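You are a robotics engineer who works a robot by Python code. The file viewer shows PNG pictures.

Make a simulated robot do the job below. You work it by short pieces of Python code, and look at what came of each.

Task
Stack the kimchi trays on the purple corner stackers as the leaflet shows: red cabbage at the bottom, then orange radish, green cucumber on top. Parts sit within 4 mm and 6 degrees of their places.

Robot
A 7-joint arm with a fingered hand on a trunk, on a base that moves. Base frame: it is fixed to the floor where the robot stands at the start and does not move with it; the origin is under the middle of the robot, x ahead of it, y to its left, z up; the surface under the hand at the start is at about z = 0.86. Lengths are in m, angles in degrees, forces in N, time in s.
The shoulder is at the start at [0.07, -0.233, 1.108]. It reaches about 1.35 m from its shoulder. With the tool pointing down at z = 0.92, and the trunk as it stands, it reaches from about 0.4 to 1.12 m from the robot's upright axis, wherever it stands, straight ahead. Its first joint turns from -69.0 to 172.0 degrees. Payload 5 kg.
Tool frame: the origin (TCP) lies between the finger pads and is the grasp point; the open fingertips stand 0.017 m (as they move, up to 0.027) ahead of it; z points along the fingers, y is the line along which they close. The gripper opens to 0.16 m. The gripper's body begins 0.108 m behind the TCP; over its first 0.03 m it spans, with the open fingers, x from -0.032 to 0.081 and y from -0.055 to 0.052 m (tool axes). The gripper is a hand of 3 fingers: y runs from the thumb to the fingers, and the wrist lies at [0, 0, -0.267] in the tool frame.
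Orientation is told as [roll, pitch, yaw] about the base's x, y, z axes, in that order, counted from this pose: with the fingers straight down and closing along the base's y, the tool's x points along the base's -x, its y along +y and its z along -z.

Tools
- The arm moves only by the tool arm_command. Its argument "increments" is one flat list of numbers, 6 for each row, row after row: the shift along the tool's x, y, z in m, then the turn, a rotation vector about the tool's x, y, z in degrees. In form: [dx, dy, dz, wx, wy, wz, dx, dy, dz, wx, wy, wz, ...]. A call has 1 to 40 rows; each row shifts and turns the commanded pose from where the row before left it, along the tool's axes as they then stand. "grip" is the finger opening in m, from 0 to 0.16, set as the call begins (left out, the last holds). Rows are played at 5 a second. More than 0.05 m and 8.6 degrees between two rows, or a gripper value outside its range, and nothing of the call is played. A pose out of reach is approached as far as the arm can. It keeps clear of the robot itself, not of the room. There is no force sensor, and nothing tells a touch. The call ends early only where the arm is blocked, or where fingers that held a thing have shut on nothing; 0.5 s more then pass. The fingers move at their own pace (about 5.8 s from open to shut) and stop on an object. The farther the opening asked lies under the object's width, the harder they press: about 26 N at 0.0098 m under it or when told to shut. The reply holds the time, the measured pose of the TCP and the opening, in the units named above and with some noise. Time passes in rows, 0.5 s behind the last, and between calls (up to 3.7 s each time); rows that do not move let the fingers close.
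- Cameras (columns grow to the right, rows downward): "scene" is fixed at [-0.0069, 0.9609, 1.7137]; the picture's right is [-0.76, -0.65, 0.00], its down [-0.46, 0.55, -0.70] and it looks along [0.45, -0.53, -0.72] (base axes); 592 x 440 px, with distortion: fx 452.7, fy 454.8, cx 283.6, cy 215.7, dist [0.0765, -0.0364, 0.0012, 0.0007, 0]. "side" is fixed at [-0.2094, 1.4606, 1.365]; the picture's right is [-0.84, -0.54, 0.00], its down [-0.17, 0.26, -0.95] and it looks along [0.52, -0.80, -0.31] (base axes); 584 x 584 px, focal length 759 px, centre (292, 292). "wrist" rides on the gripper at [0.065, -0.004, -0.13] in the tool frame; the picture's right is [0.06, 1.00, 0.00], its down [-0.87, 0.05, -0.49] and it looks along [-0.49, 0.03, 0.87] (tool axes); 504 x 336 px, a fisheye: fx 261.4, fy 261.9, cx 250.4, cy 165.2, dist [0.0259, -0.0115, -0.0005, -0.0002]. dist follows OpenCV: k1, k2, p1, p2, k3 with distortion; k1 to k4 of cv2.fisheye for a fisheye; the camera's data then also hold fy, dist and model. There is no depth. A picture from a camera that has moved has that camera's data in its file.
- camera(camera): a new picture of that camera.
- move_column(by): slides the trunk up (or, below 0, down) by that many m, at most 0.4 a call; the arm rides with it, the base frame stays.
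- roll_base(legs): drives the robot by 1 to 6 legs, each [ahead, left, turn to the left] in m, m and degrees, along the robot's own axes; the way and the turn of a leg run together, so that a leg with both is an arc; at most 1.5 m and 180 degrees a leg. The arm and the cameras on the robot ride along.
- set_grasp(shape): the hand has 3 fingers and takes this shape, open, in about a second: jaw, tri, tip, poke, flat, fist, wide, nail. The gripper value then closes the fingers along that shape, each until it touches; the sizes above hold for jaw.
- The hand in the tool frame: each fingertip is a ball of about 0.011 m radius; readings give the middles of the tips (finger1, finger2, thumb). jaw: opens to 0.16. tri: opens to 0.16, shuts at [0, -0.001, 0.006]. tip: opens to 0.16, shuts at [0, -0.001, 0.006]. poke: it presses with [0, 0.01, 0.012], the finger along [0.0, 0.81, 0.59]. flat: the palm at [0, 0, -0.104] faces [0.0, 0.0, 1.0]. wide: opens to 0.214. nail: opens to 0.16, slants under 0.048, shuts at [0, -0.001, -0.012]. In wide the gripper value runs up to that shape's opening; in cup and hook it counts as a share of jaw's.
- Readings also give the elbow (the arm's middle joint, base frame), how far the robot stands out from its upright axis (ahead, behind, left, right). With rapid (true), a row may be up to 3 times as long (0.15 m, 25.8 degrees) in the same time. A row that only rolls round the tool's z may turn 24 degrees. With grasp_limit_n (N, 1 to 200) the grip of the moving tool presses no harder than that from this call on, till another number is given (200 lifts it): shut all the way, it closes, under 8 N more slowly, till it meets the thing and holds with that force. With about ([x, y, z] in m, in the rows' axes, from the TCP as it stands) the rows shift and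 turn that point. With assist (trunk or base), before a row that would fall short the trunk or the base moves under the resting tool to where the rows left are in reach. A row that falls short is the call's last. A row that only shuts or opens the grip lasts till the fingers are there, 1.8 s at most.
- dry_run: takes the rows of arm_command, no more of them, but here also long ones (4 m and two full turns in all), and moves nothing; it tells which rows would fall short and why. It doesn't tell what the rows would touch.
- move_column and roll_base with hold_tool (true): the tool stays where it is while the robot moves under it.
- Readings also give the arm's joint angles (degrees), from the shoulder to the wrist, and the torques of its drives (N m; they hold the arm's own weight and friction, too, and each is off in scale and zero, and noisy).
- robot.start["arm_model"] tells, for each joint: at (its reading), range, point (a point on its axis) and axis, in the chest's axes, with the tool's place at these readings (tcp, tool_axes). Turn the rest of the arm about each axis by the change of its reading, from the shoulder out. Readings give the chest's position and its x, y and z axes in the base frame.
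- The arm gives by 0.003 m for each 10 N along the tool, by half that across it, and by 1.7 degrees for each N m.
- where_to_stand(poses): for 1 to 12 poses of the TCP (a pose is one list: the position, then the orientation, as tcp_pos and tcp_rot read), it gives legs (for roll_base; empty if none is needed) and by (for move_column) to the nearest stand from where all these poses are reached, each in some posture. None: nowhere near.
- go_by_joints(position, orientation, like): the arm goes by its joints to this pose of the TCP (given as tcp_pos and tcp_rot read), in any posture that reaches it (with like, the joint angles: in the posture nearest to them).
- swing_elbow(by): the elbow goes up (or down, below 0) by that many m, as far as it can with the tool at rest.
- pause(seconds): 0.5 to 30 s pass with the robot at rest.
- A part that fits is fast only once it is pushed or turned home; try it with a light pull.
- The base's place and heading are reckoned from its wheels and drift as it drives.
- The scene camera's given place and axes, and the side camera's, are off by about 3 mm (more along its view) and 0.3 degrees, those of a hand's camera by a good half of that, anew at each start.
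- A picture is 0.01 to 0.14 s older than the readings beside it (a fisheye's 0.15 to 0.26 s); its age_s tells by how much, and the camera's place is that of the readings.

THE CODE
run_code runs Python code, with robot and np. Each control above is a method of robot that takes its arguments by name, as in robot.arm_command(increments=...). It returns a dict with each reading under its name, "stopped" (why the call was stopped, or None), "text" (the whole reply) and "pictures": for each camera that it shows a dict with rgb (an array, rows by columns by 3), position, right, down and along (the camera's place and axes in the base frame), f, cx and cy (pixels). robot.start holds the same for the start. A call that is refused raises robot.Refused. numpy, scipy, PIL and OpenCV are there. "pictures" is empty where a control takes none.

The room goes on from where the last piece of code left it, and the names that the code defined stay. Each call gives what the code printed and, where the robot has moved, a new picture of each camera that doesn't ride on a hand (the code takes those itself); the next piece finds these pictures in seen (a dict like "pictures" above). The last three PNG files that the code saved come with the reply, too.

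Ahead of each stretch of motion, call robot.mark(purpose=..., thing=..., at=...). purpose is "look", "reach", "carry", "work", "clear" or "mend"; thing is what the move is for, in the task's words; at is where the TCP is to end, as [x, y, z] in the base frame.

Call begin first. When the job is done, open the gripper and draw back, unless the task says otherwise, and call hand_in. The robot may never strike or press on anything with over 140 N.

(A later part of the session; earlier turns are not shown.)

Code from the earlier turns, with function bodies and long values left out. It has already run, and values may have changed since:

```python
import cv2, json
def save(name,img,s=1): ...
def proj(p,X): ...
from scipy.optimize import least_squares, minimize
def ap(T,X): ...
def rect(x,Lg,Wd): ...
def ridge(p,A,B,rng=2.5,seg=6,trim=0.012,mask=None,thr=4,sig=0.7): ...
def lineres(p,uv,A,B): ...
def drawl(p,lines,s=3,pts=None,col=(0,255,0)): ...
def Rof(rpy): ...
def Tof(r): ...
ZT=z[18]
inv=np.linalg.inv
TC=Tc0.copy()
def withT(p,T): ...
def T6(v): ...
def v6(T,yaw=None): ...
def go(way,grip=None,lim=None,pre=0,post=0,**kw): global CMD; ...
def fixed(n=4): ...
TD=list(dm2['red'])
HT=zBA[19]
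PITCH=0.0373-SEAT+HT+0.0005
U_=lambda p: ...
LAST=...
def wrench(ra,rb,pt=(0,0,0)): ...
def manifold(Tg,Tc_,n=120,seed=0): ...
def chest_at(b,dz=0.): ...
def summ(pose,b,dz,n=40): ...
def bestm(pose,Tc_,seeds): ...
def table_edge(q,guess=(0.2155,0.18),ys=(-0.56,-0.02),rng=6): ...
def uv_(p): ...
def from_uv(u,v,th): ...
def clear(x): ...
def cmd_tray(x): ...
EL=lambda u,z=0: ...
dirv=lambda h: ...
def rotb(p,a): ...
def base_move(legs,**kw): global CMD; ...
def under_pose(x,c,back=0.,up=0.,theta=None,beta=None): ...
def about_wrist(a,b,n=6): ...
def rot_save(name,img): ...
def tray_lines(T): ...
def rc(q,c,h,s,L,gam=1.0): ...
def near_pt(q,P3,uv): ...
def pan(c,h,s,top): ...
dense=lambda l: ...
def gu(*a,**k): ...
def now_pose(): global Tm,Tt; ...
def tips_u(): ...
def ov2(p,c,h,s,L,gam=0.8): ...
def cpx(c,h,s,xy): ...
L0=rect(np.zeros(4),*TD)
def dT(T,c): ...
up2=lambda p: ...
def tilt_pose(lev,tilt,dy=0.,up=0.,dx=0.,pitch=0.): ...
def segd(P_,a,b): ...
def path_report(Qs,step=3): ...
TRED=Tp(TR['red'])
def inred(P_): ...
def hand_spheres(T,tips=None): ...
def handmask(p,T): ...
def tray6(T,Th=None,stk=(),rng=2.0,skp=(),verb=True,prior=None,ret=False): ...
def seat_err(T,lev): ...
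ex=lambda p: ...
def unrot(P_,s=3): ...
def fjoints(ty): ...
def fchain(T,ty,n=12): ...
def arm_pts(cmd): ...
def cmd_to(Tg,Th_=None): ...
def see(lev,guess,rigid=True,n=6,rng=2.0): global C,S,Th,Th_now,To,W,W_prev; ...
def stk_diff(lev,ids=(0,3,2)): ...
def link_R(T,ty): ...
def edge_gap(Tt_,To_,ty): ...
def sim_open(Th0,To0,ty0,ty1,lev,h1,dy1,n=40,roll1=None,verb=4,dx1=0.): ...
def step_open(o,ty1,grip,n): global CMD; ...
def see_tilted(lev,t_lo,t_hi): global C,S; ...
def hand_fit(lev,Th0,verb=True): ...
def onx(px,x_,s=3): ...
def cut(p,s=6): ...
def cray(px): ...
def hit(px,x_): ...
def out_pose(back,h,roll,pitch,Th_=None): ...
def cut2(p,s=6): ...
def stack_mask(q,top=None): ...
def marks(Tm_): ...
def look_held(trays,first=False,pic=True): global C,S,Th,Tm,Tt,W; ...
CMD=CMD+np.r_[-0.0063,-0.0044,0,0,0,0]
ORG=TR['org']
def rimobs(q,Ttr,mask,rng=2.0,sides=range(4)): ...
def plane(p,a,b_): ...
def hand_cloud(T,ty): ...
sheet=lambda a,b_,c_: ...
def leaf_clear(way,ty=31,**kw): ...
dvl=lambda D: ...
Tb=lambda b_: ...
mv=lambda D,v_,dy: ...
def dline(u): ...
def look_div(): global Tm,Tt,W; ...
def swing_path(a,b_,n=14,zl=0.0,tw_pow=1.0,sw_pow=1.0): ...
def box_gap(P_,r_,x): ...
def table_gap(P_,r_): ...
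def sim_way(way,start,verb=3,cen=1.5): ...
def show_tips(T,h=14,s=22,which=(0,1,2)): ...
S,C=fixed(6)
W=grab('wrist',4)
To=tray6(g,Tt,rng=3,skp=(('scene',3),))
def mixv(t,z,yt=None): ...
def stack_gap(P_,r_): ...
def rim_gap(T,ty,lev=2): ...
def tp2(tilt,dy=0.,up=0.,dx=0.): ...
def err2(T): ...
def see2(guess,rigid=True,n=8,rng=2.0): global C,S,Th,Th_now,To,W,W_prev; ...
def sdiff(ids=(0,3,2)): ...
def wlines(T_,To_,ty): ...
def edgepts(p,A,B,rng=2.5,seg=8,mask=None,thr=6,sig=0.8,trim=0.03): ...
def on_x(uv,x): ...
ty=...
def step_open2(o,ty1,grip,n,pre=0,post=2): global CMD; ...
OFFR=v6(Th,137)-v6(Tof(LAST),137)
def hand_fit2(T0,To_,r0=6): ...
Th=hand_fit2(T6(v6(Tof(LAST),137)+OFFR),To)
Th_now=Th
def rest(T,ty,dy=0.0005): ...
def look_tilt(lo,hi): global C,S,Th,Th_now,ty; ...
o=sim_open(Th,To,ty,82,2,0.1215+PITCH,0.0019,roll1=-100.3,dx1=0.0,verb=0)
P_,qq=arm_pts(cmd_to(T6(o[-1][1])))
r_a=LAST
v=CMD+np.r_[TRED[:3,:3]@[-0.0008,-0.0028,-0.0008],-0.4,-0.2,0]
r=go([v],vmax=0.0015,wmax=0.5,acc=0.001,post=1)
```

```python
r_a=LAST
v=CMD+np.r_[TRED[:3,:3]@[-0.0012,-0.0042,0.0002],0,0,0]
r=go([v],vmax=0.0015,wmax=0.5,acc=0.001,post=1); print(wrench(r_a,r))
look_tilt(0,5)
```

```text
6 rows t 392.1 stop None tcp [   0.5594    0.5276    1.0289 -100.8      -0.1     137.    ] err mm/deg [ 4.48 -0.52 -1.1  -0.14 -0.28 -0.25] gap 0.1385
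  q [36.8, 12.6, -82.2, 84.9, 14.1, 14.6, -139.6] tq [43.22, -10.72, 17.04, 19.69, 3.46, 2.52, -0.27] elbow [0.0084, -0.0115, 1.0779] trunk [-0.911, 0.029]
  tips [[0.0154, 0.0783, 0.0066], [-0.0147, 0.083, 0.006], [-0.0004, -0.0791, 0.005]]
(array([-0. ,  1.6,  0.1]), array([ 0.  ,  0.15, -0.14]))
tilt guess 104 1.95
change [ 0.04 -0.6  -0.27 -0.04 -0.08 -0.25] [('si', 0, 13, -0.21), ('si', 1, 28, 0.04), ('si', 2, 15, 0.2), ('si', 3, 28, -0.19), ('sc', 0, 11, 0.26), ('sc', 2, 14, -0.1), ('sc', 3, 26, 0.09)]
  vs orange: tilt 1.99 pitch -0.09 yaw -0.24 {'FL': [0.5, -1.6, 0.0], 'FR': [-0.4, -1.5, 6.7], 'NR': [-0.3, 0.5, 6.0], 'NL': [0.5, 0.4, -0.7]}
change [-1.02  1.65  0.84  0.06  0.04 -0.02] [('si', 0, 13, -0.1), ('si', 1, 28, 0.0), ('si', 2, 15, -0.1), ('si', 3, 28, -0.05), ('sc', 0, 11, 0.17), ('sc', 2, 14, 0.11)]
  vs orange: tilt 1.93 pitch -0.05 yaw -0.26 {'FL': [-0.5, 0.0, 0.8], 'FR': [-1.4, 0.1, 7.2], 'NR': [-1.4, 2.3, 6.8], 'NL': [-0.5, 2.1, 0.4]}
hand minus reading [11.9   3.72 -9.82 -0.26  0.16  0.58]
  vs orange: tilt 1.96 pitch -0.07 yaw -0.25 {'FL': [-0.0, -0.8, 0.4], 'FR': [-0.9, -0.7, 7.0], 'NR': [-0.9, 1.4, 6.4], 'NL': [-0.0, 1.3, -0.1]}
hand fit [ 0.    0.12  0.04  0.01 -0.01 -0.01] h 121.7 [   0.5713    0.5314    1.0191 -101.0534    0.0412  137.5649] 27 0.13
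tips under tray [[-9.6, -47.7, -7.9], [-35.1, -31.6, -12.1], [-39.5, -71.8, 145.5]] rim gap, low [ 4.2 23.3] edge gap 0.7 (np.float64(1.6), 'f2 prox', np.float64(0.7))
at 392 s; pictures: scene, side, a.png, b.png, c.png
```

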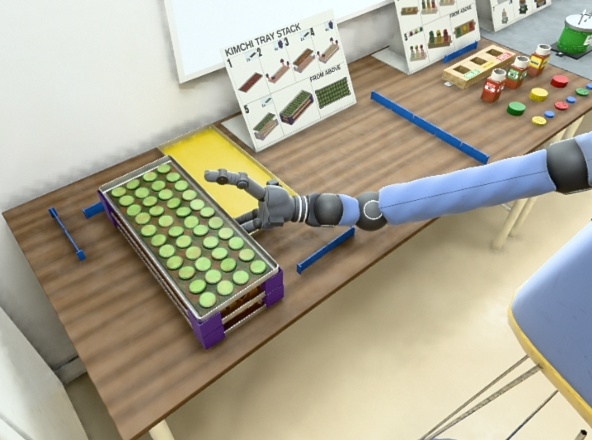

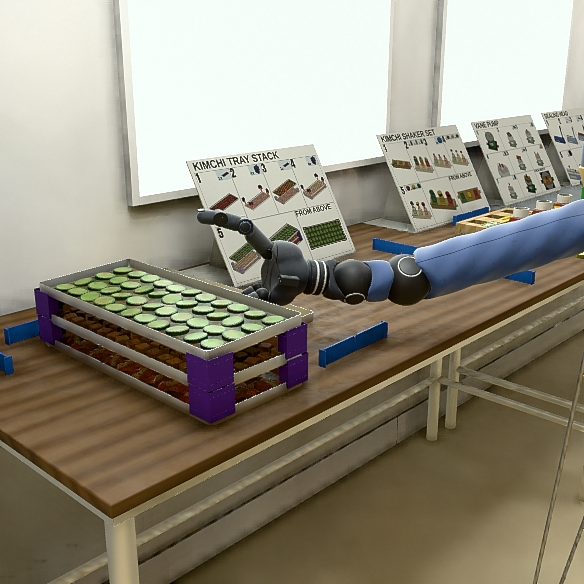

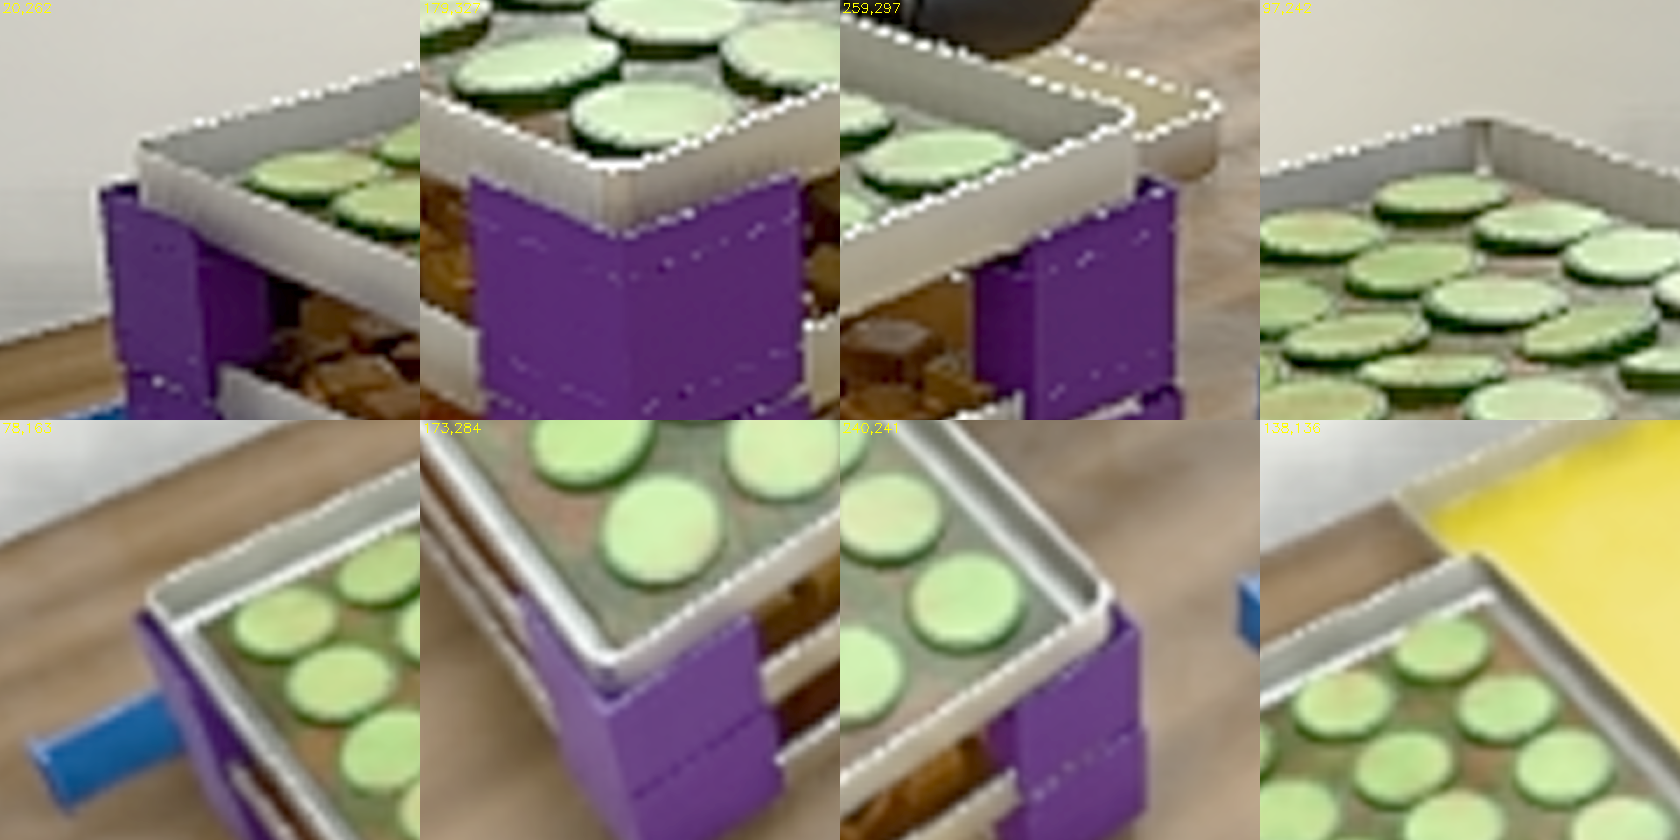

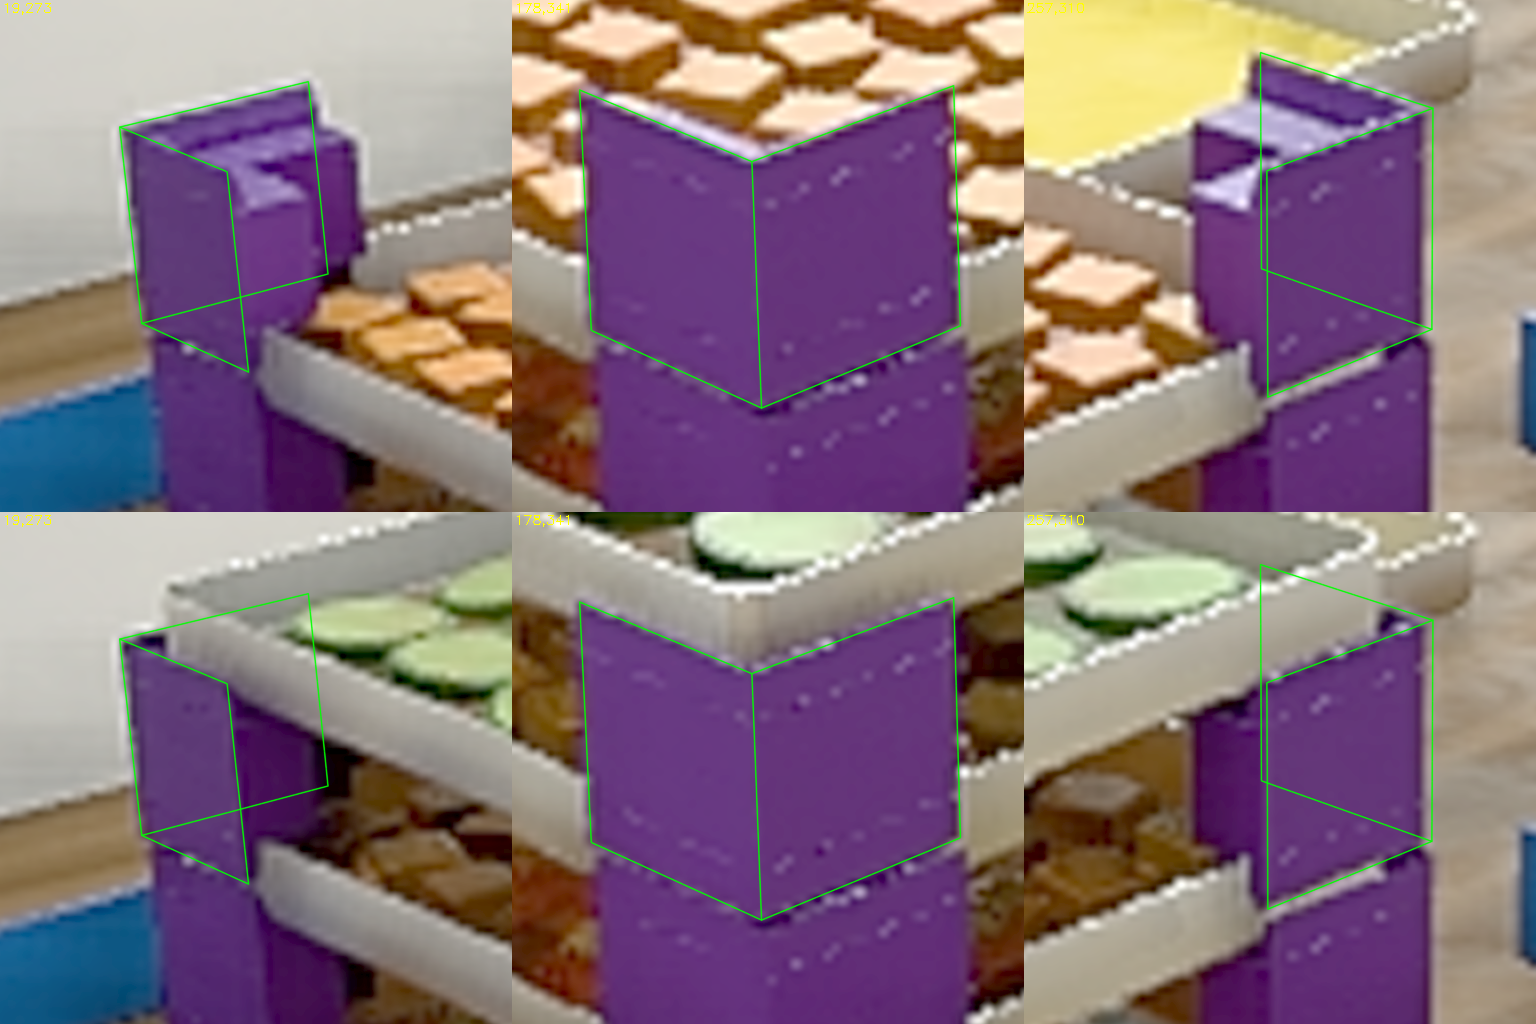

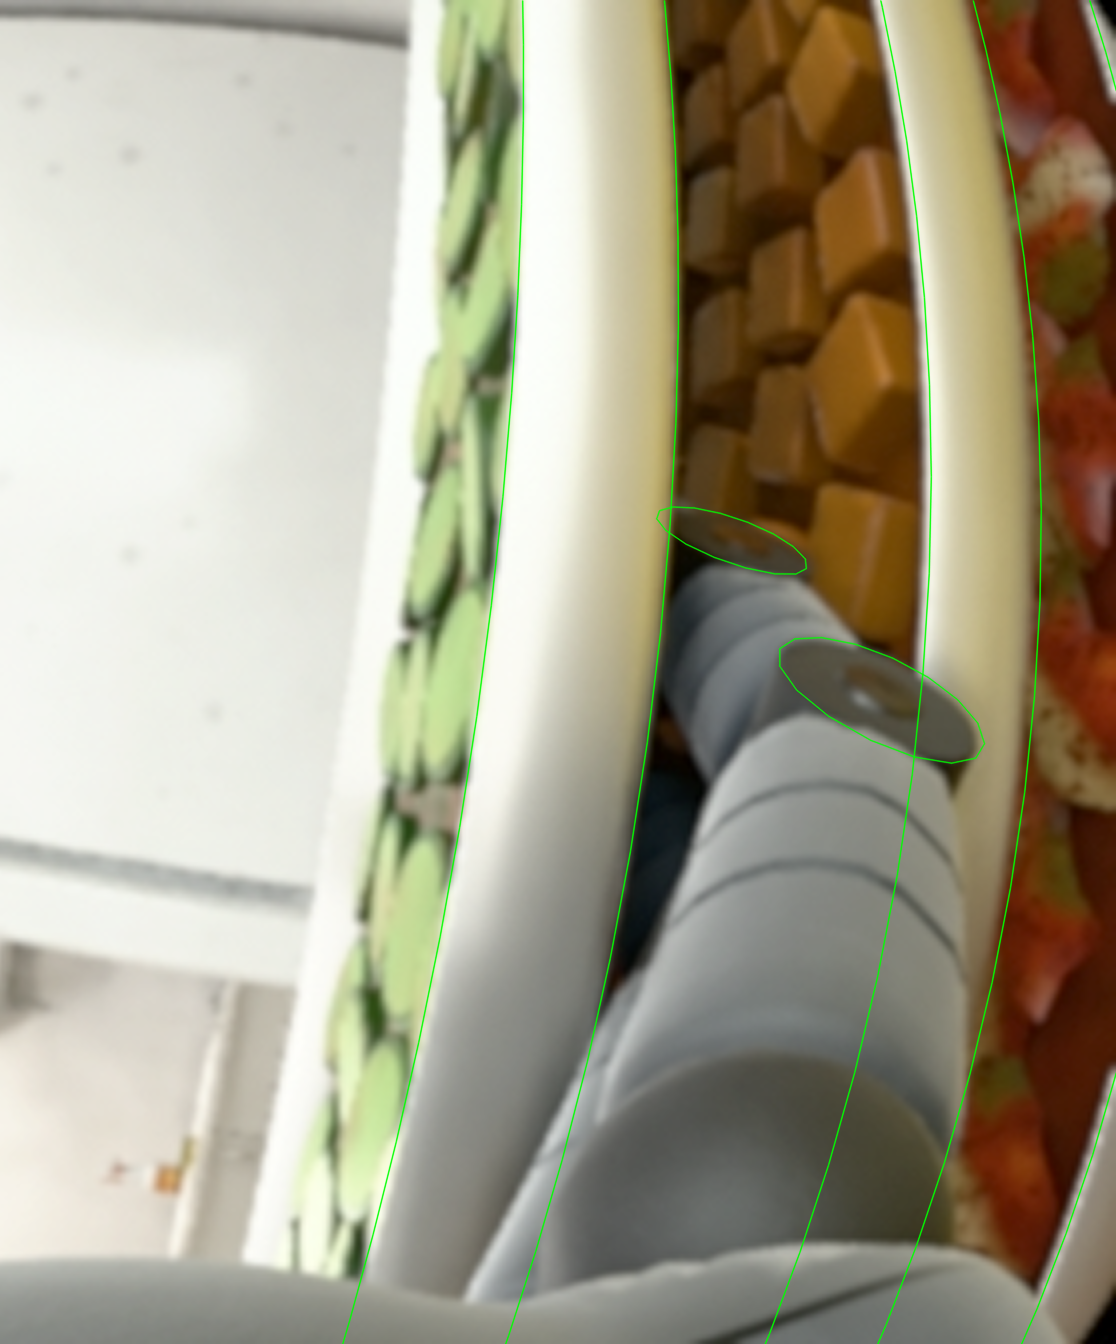

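```python
r_a=LAST
v=CMD+np.r_[TRED[:3,:3]@[-0.0005,-0.0052,-0.0012],0,0,0]
r=go([v],grip=0.158,vmax=0.002,wmax=0.5,acc=0.001,pre=1,post=1); print(wrench(r_a,r))
look_tilt(-0.6,4)
```

```text
7 rows t 394.1 stop None tcp [   0.5554    0.5237    1.0283 -101.        0.      136.8   ] err mm/deg [ 1.94  0.6  -0.5  -0.34 -0.18 -0.45] gap 0.1591
  q [36.7, 13.1, -82.2, 85.2, 14.2, 15.0, -139.8] tq [42.29, -9.55, 15.82, 19.3, 2.94, 2.47, -0.05] elbow [0.0071, -0.017, 1.0807] trunk [-0.911, 0.029]
  tips [[0.0153, 0.0889, 0.0064], [-0.0137, 0.09, 0.0065], [0.0007, -0.0908, 0.0051]]
(array([1.5, 0.9, 0.9]), array([-0.02, -0.24, -0.19]))
tilt guess 103 1.3499999999999999
change [-0.21  0.05 -0.24 -0.07 -0.07 -0.35] [('si', 0, 13, -0.29), ('si', 1, 28, 0.0), ('si', 2, 15, 0.19), ('si', 3, 28, -0.11), ('sc', 0, 11, 0.09), ('sc', 2, 14, -0.1), ('sc', 3, 26, 0.08)]
  vs orange: tilt 1.42 pitch -0.08 yaw -0.35 {'FL': [0.4, -1.4, -0.0], 'FR': [-0.8, -1.3, 4.7], 'NR': [-0.8, 1.5, 4.1], 'NL': [0.4, 1.4, -0.7]}
change [-0.98  1.72  0.85  0.06  0.04 -0.  ] [('si', 0, 13, -0.1), ('si', 1, 28, -0.01), ('si', 2, 15, -0.09), ('si', 3, 28, -0.04), ('sc', 0, 11, 0.09), ('sc', 2, 14, 0.1)]
  vs orange: tilt 1.36 pitch -0.05 yaw -0.35 {'FL': [-0.6, 0.4, 0.7], 'FR': [-1.8, 0.4, 5.3], 'NR': [-1.8, 3.2, 4.9], 'NL': [-0.6, 3.2, 0.4]}
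hand minus reading [11.9   3.72 -9.82 -0.26  0.16  0.58]
  vs orange: tilt 1.39 pitch -0.06 yaw -0.35 {'FL': [-0.1, -0.5, 0.3], 'FR': [-1.3, -0.5, 5.0], 'NR': [-1.3, 2.4, 4.5], 'NL': [-0.1, 2.3, -0.2]}
hand fit [-0.   -0.04 -0.01  0.   -0.   -0.  ] h 121.0 [   0.5673    0.5274    1.0185 -101.2584    0.1552  137.3757] 26 0.07
tips under tray [[-11.2, -51.2, -17.6], [-35.8, -35.8, -18.3], [-42.9, -78.6, 157.8]] rim gap, low [ 1.8 20.2] edge gap 3.1 (np.float64(0.3), 'f2 prox', np.float64(0.8))
at 394 s; pictures: scene, side, a.png, b.png, c.png
```

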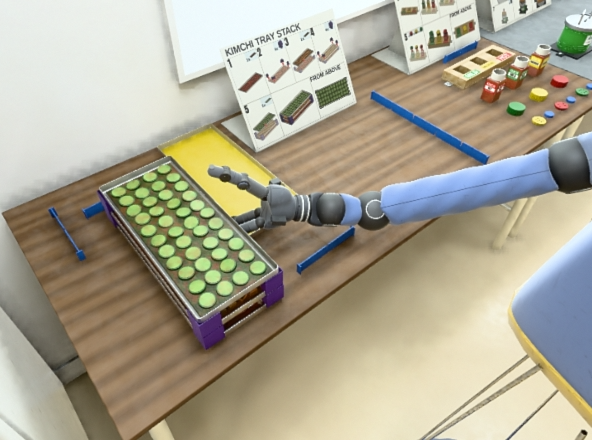

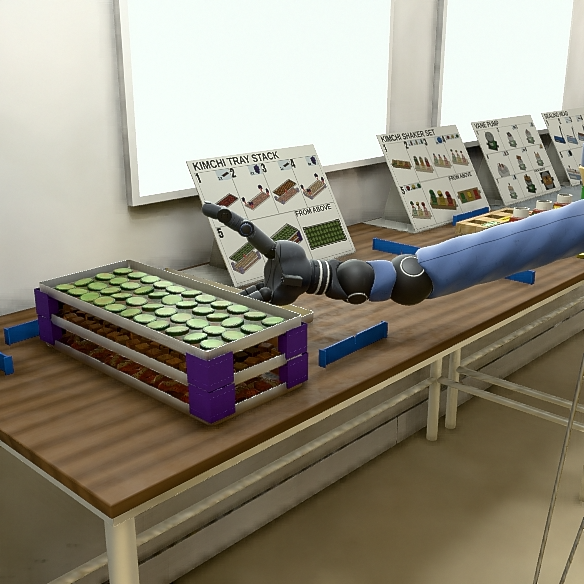

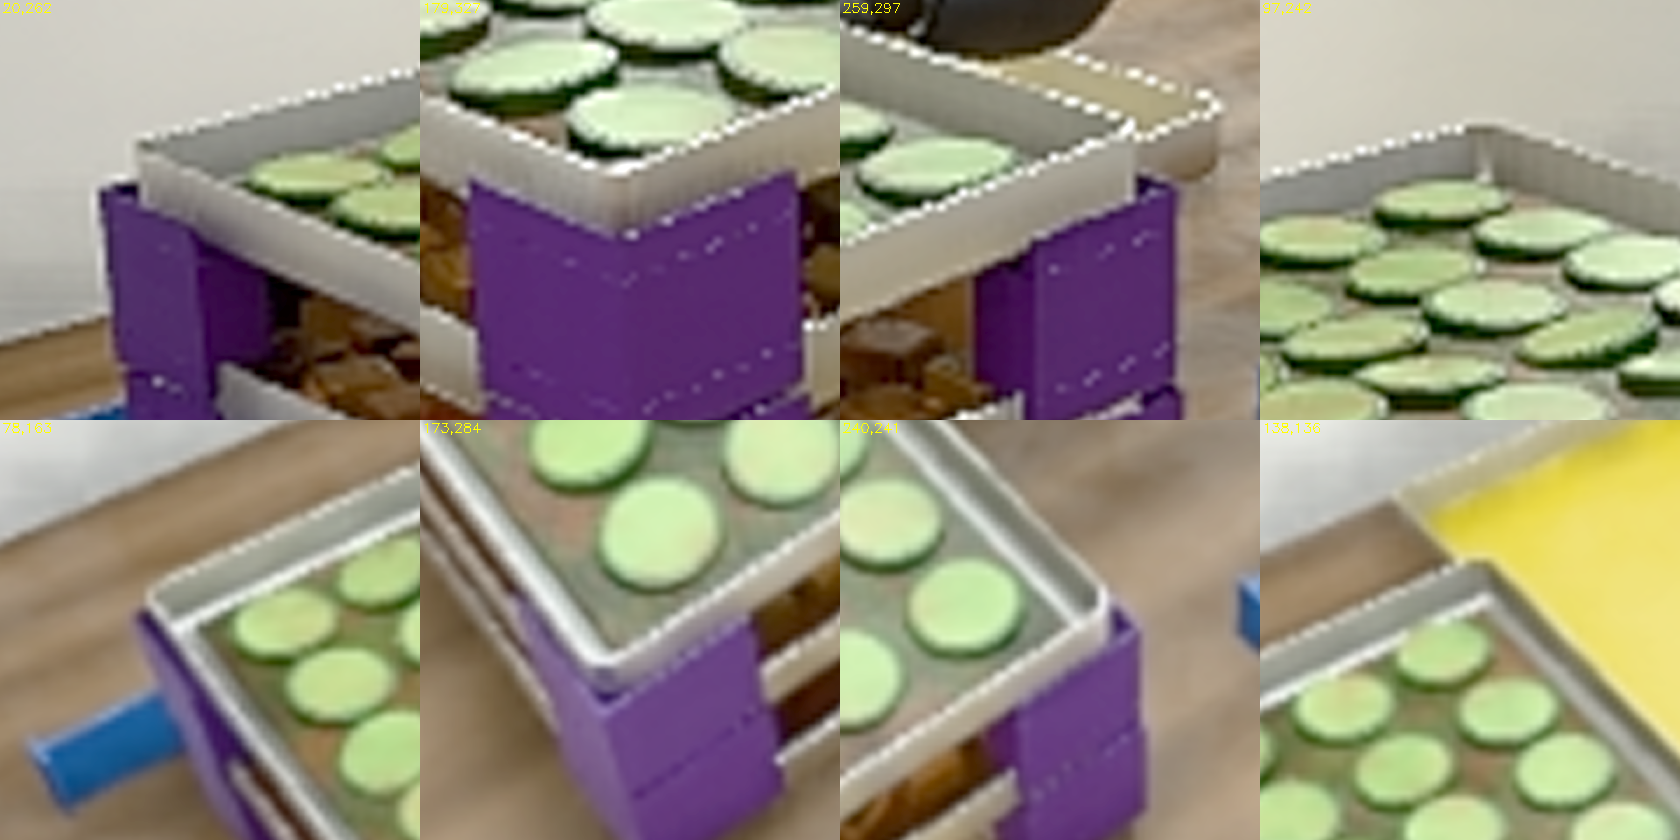

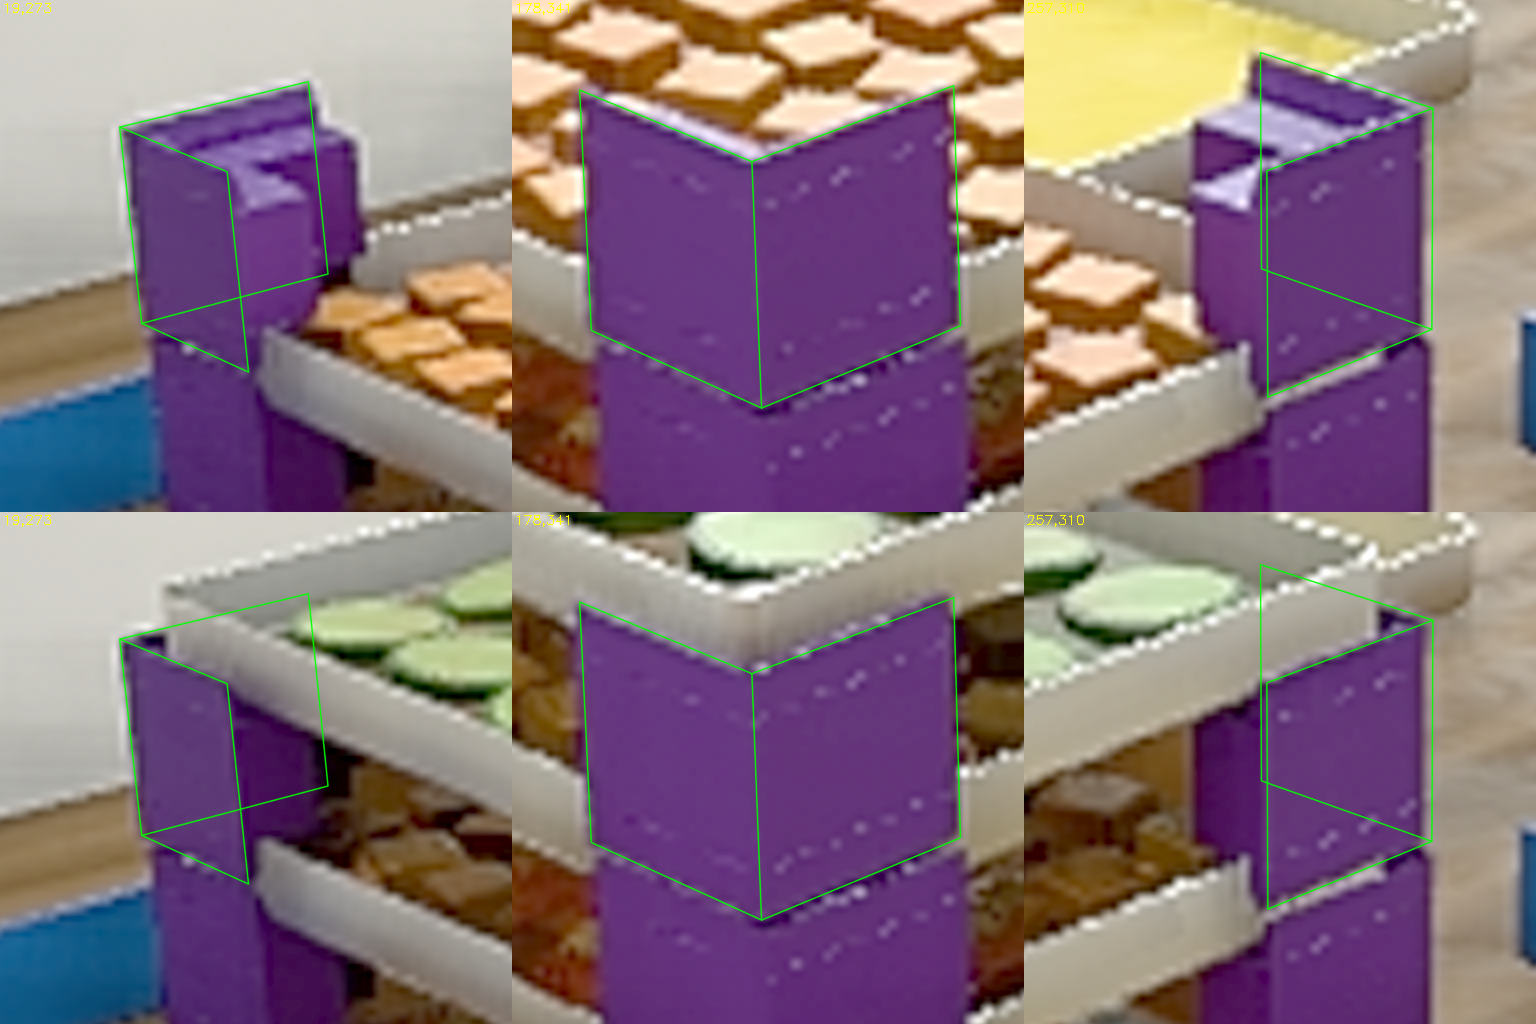

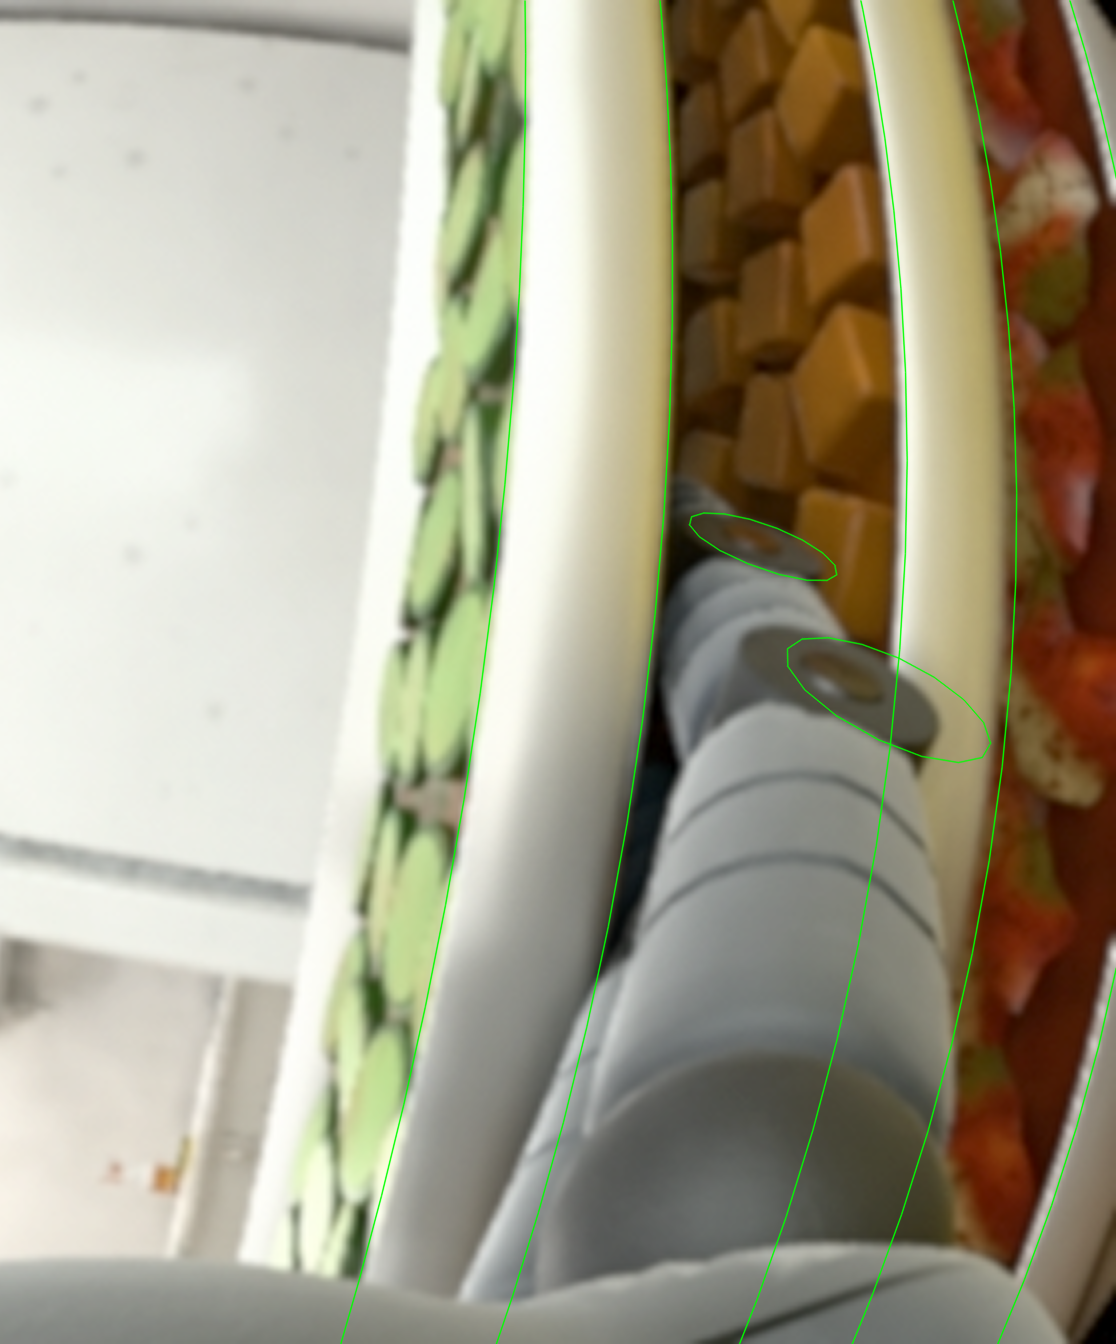

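```python
for n_,k_,d_ in ((79,(442.6,174.6),(408.4,135.4)),(89,(434.6,171.6),(413.4,135.4))): print(n_,np.round(on_x(k_,27.5),1),np.round(on_x(d_,26.5),1))
_fj=fjoints
TYS=np.array([20,37,56,68,79,89.]); KS=np.array([_fj(20)[1],_fj(37)[1],_fj(56)[1],_fj(68)[1],on_x((442.6,174.6),27.5),on_x((434.6,171.6),27.5)]); DS=np.array([_fj(20)[2],_fj(37)[2],_fj(56)[2],_fj(68)[2],on_x((408.4,135.4),26.5),on_x((413.4,135.4),26.5)])
def fjoints(ty): return np.array([[35,-112],[np.interp(ty,TYS,KS[:,j]) for j in (0,1)],[np.interp(ty,TYS,DS[:,j]) for j in (0,1)],[ty,6.]])
print('now',rest(Th,89,dy=0.001),np.round(rim_gap(Th,89),1))
def back_pose(dx,dy,h,roll,Th_=None):
    Th_=Th if Th_ is None else Th_; v=v6(Th_,137.); pv=np.array([0,0.075,-0.05]); p=ap(Th_,[pv])[0]+TRED[:3,:3]@[dx,dy,0]; o_=np.array([roll,0,v[5]]); p=p-Rof(o_)@pv
    return T6(np.r_[p[:2],ZT+PITCH+h,o_])
for dy_,h_,ro in ((-0.004,0.1207,-102),(-0.008,0.1204,-103),(-0.013,0.1204,-103.5),(-0.02,0.121,-103.5),(-0.03,0.122,-103.5),(-0.04,0.1225,-103),(-0.05,0.1225,-103),(-0.06,0.1225,-103),(-0.08,0.1225,-103)):
    T_=back_pose(0.001,dy_,h_,ro); print(dy_,rest(T_,89,dy=0.001),np.round(rim_gap(T_,89),1),stack_gap(*hand_cloud(T_,89))[0],round(table_gap(*hand_cloud(T_,89))))
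r_a=LAST
way=[cmd_to(back_pose(0.0005,-0.008,0.1206,-103)),cmd_to(back_pose(0.0005,-0.013,0.1206,-103.5))]
r=go(way,vmax=0.003,wmax=0.6,acc=0.001,blend=0.004,post=1); print(wrench(r_a,r))
look_tilt(-0.9,2)
```

```text
79 [ 73.3 -61.9] [ 82.  -19.9]
89 [ 70.3 -59.8] [ 86.1 -18.9]
now (np.float64(1.8), 'f2 prox', np.float64(0.8)) [ 6.4 21.8]
-0.004 (np.float64(0.9), 'f2 prox', np.float64(0.9)) [ 5.1 21.5] 56 70
-0.008 (np.float64(0.1), 'f2 mid', np.float64(0.1)) [ 3.9 21.2] 58 67
-0.013 (np.float64(-0.3), 'f2 mid', np.float64(0.2)) [ 3.1 21.3] 62 65
-0.02 (np.float64(-0.5), 'f2 mid', np.float64(0.4)) [ 2.8 21.9] 68 65
-0.03 (np.float64(-0.7), 'f2 mid', np.float64(0.7)) [ 4.1 22.9] 76 66
-0.04 (np.float64(-0.9), 'f1 dist', np.float64(1.0)) [ 3.9 23.3] 85 69
-0.05 (np.float64(-1.0), 'f2 dist', np.float64(1.0)) [ 5.2 23.3] 94 69
-0.06 (np.float64(-0.9), 'f2 dist', np.float64(1.0)) [ 6.8 23.3] 103 69
-0.08 None [15.4 23.3] 119 69
10 rows t 396.6 stop None tcp [   0.5535    0.5078    1.0287 -102.8      -0.1     137.    ] err mm/deg [ 4.05  0.13  0.15  0.1  -0.12 -0.25] gap 0.159
  q [36.1, 13.8, -81.7, 84.7, 15.2, 17.7, -139.4] tq [39.72, -6.49, 13.64, 15.89, 2.06, 1.61, -0.32] elbow [0.0005, -0.0204, 1.0766] trunk [-0.911, 0.029]
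  tips [[0.0153, 0.0889, 0.0064], [-0.0153, 0.0903, 0.0069], [0.0007, -0.0908, 0.0051]]
(array([-0.6,  0.6,  5.6]), array([-0.02,  0.44, -0.15]))
tilt guess 102 0.14999999999999974
change [ 0.2  -0.36 -0.42  0.03 -0.1  -0.18] [('si', 0, 13, -0.29), ('si', 1, 28, 0.0), ('si', 2, 14, 0.2), ('si', 3, 28, -0.1), ('sc', 0, 11, 0.09), ('sc', 2, 13, -0.1), ('sc', 3, 26, 0.09)]
  vs orange: tilt 0.12 pitch -0.10 yaw -0.18 {'FL': [0.5, -1.1, 0.0], 'FR': [-0.1, -1.1, 0.4], 'NR': [-0.1, 0.4, -0.4], 'NL': [0.5, 0.4, -0.8]}
change [-1.04  1.86  0.89  0.09  0.02  0.02] [('si', 0, 13, -0.09), ('si', 1, 28, -0.0), ('si', 2, 14, -0.09), ('si', 3, 28, -0.01), ('sc', 0, 11, 0.17), ('sc', 2, 13, 0.12)]
  vs orange: tilt 0.02 pitch -0.07 yaw -0.16 {'FL': [-0.5, 0.9, 1.0], 'FR': [-1.1, 0.9, 1.0], 'NR': [-1.1, 2.2, 0.5], 'NL': [-0.5, 2.2, 0.4]}
hand minus reading [11.9   3.72 -9.82 -0.26  0.16  0.58]
  vs orange: tilt 0.07 pitch -0.08 yaw -0.17 {'FL': [-0.0, -0.1, 0.5], 'FR': [-0.6, -0.1, 0.7], 'NR': [-0.6, 1.3, 0.0], 'NL': [-0.0, 1.3, -0.2]}
hand fit [ 0.    0.31  0.13 -0.01  0.    0.01] h 121.6 [   0.5655    0.5118    1.019  -103.0714    0.0582  137.5813] 24 0.09
tips under tray [[-9.4, -64.4, -12.9], [-35.1, -47.8, -14.1], [-43.6, -92.7, 161.8]] rim gap, low [ 4.3 22.4] edge gap -0.4 (np.float64(0.2), 'f2 mid', np.float64(0.2))
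at 397 s; pictures: scene, side, a.png, b.png, c.png
```

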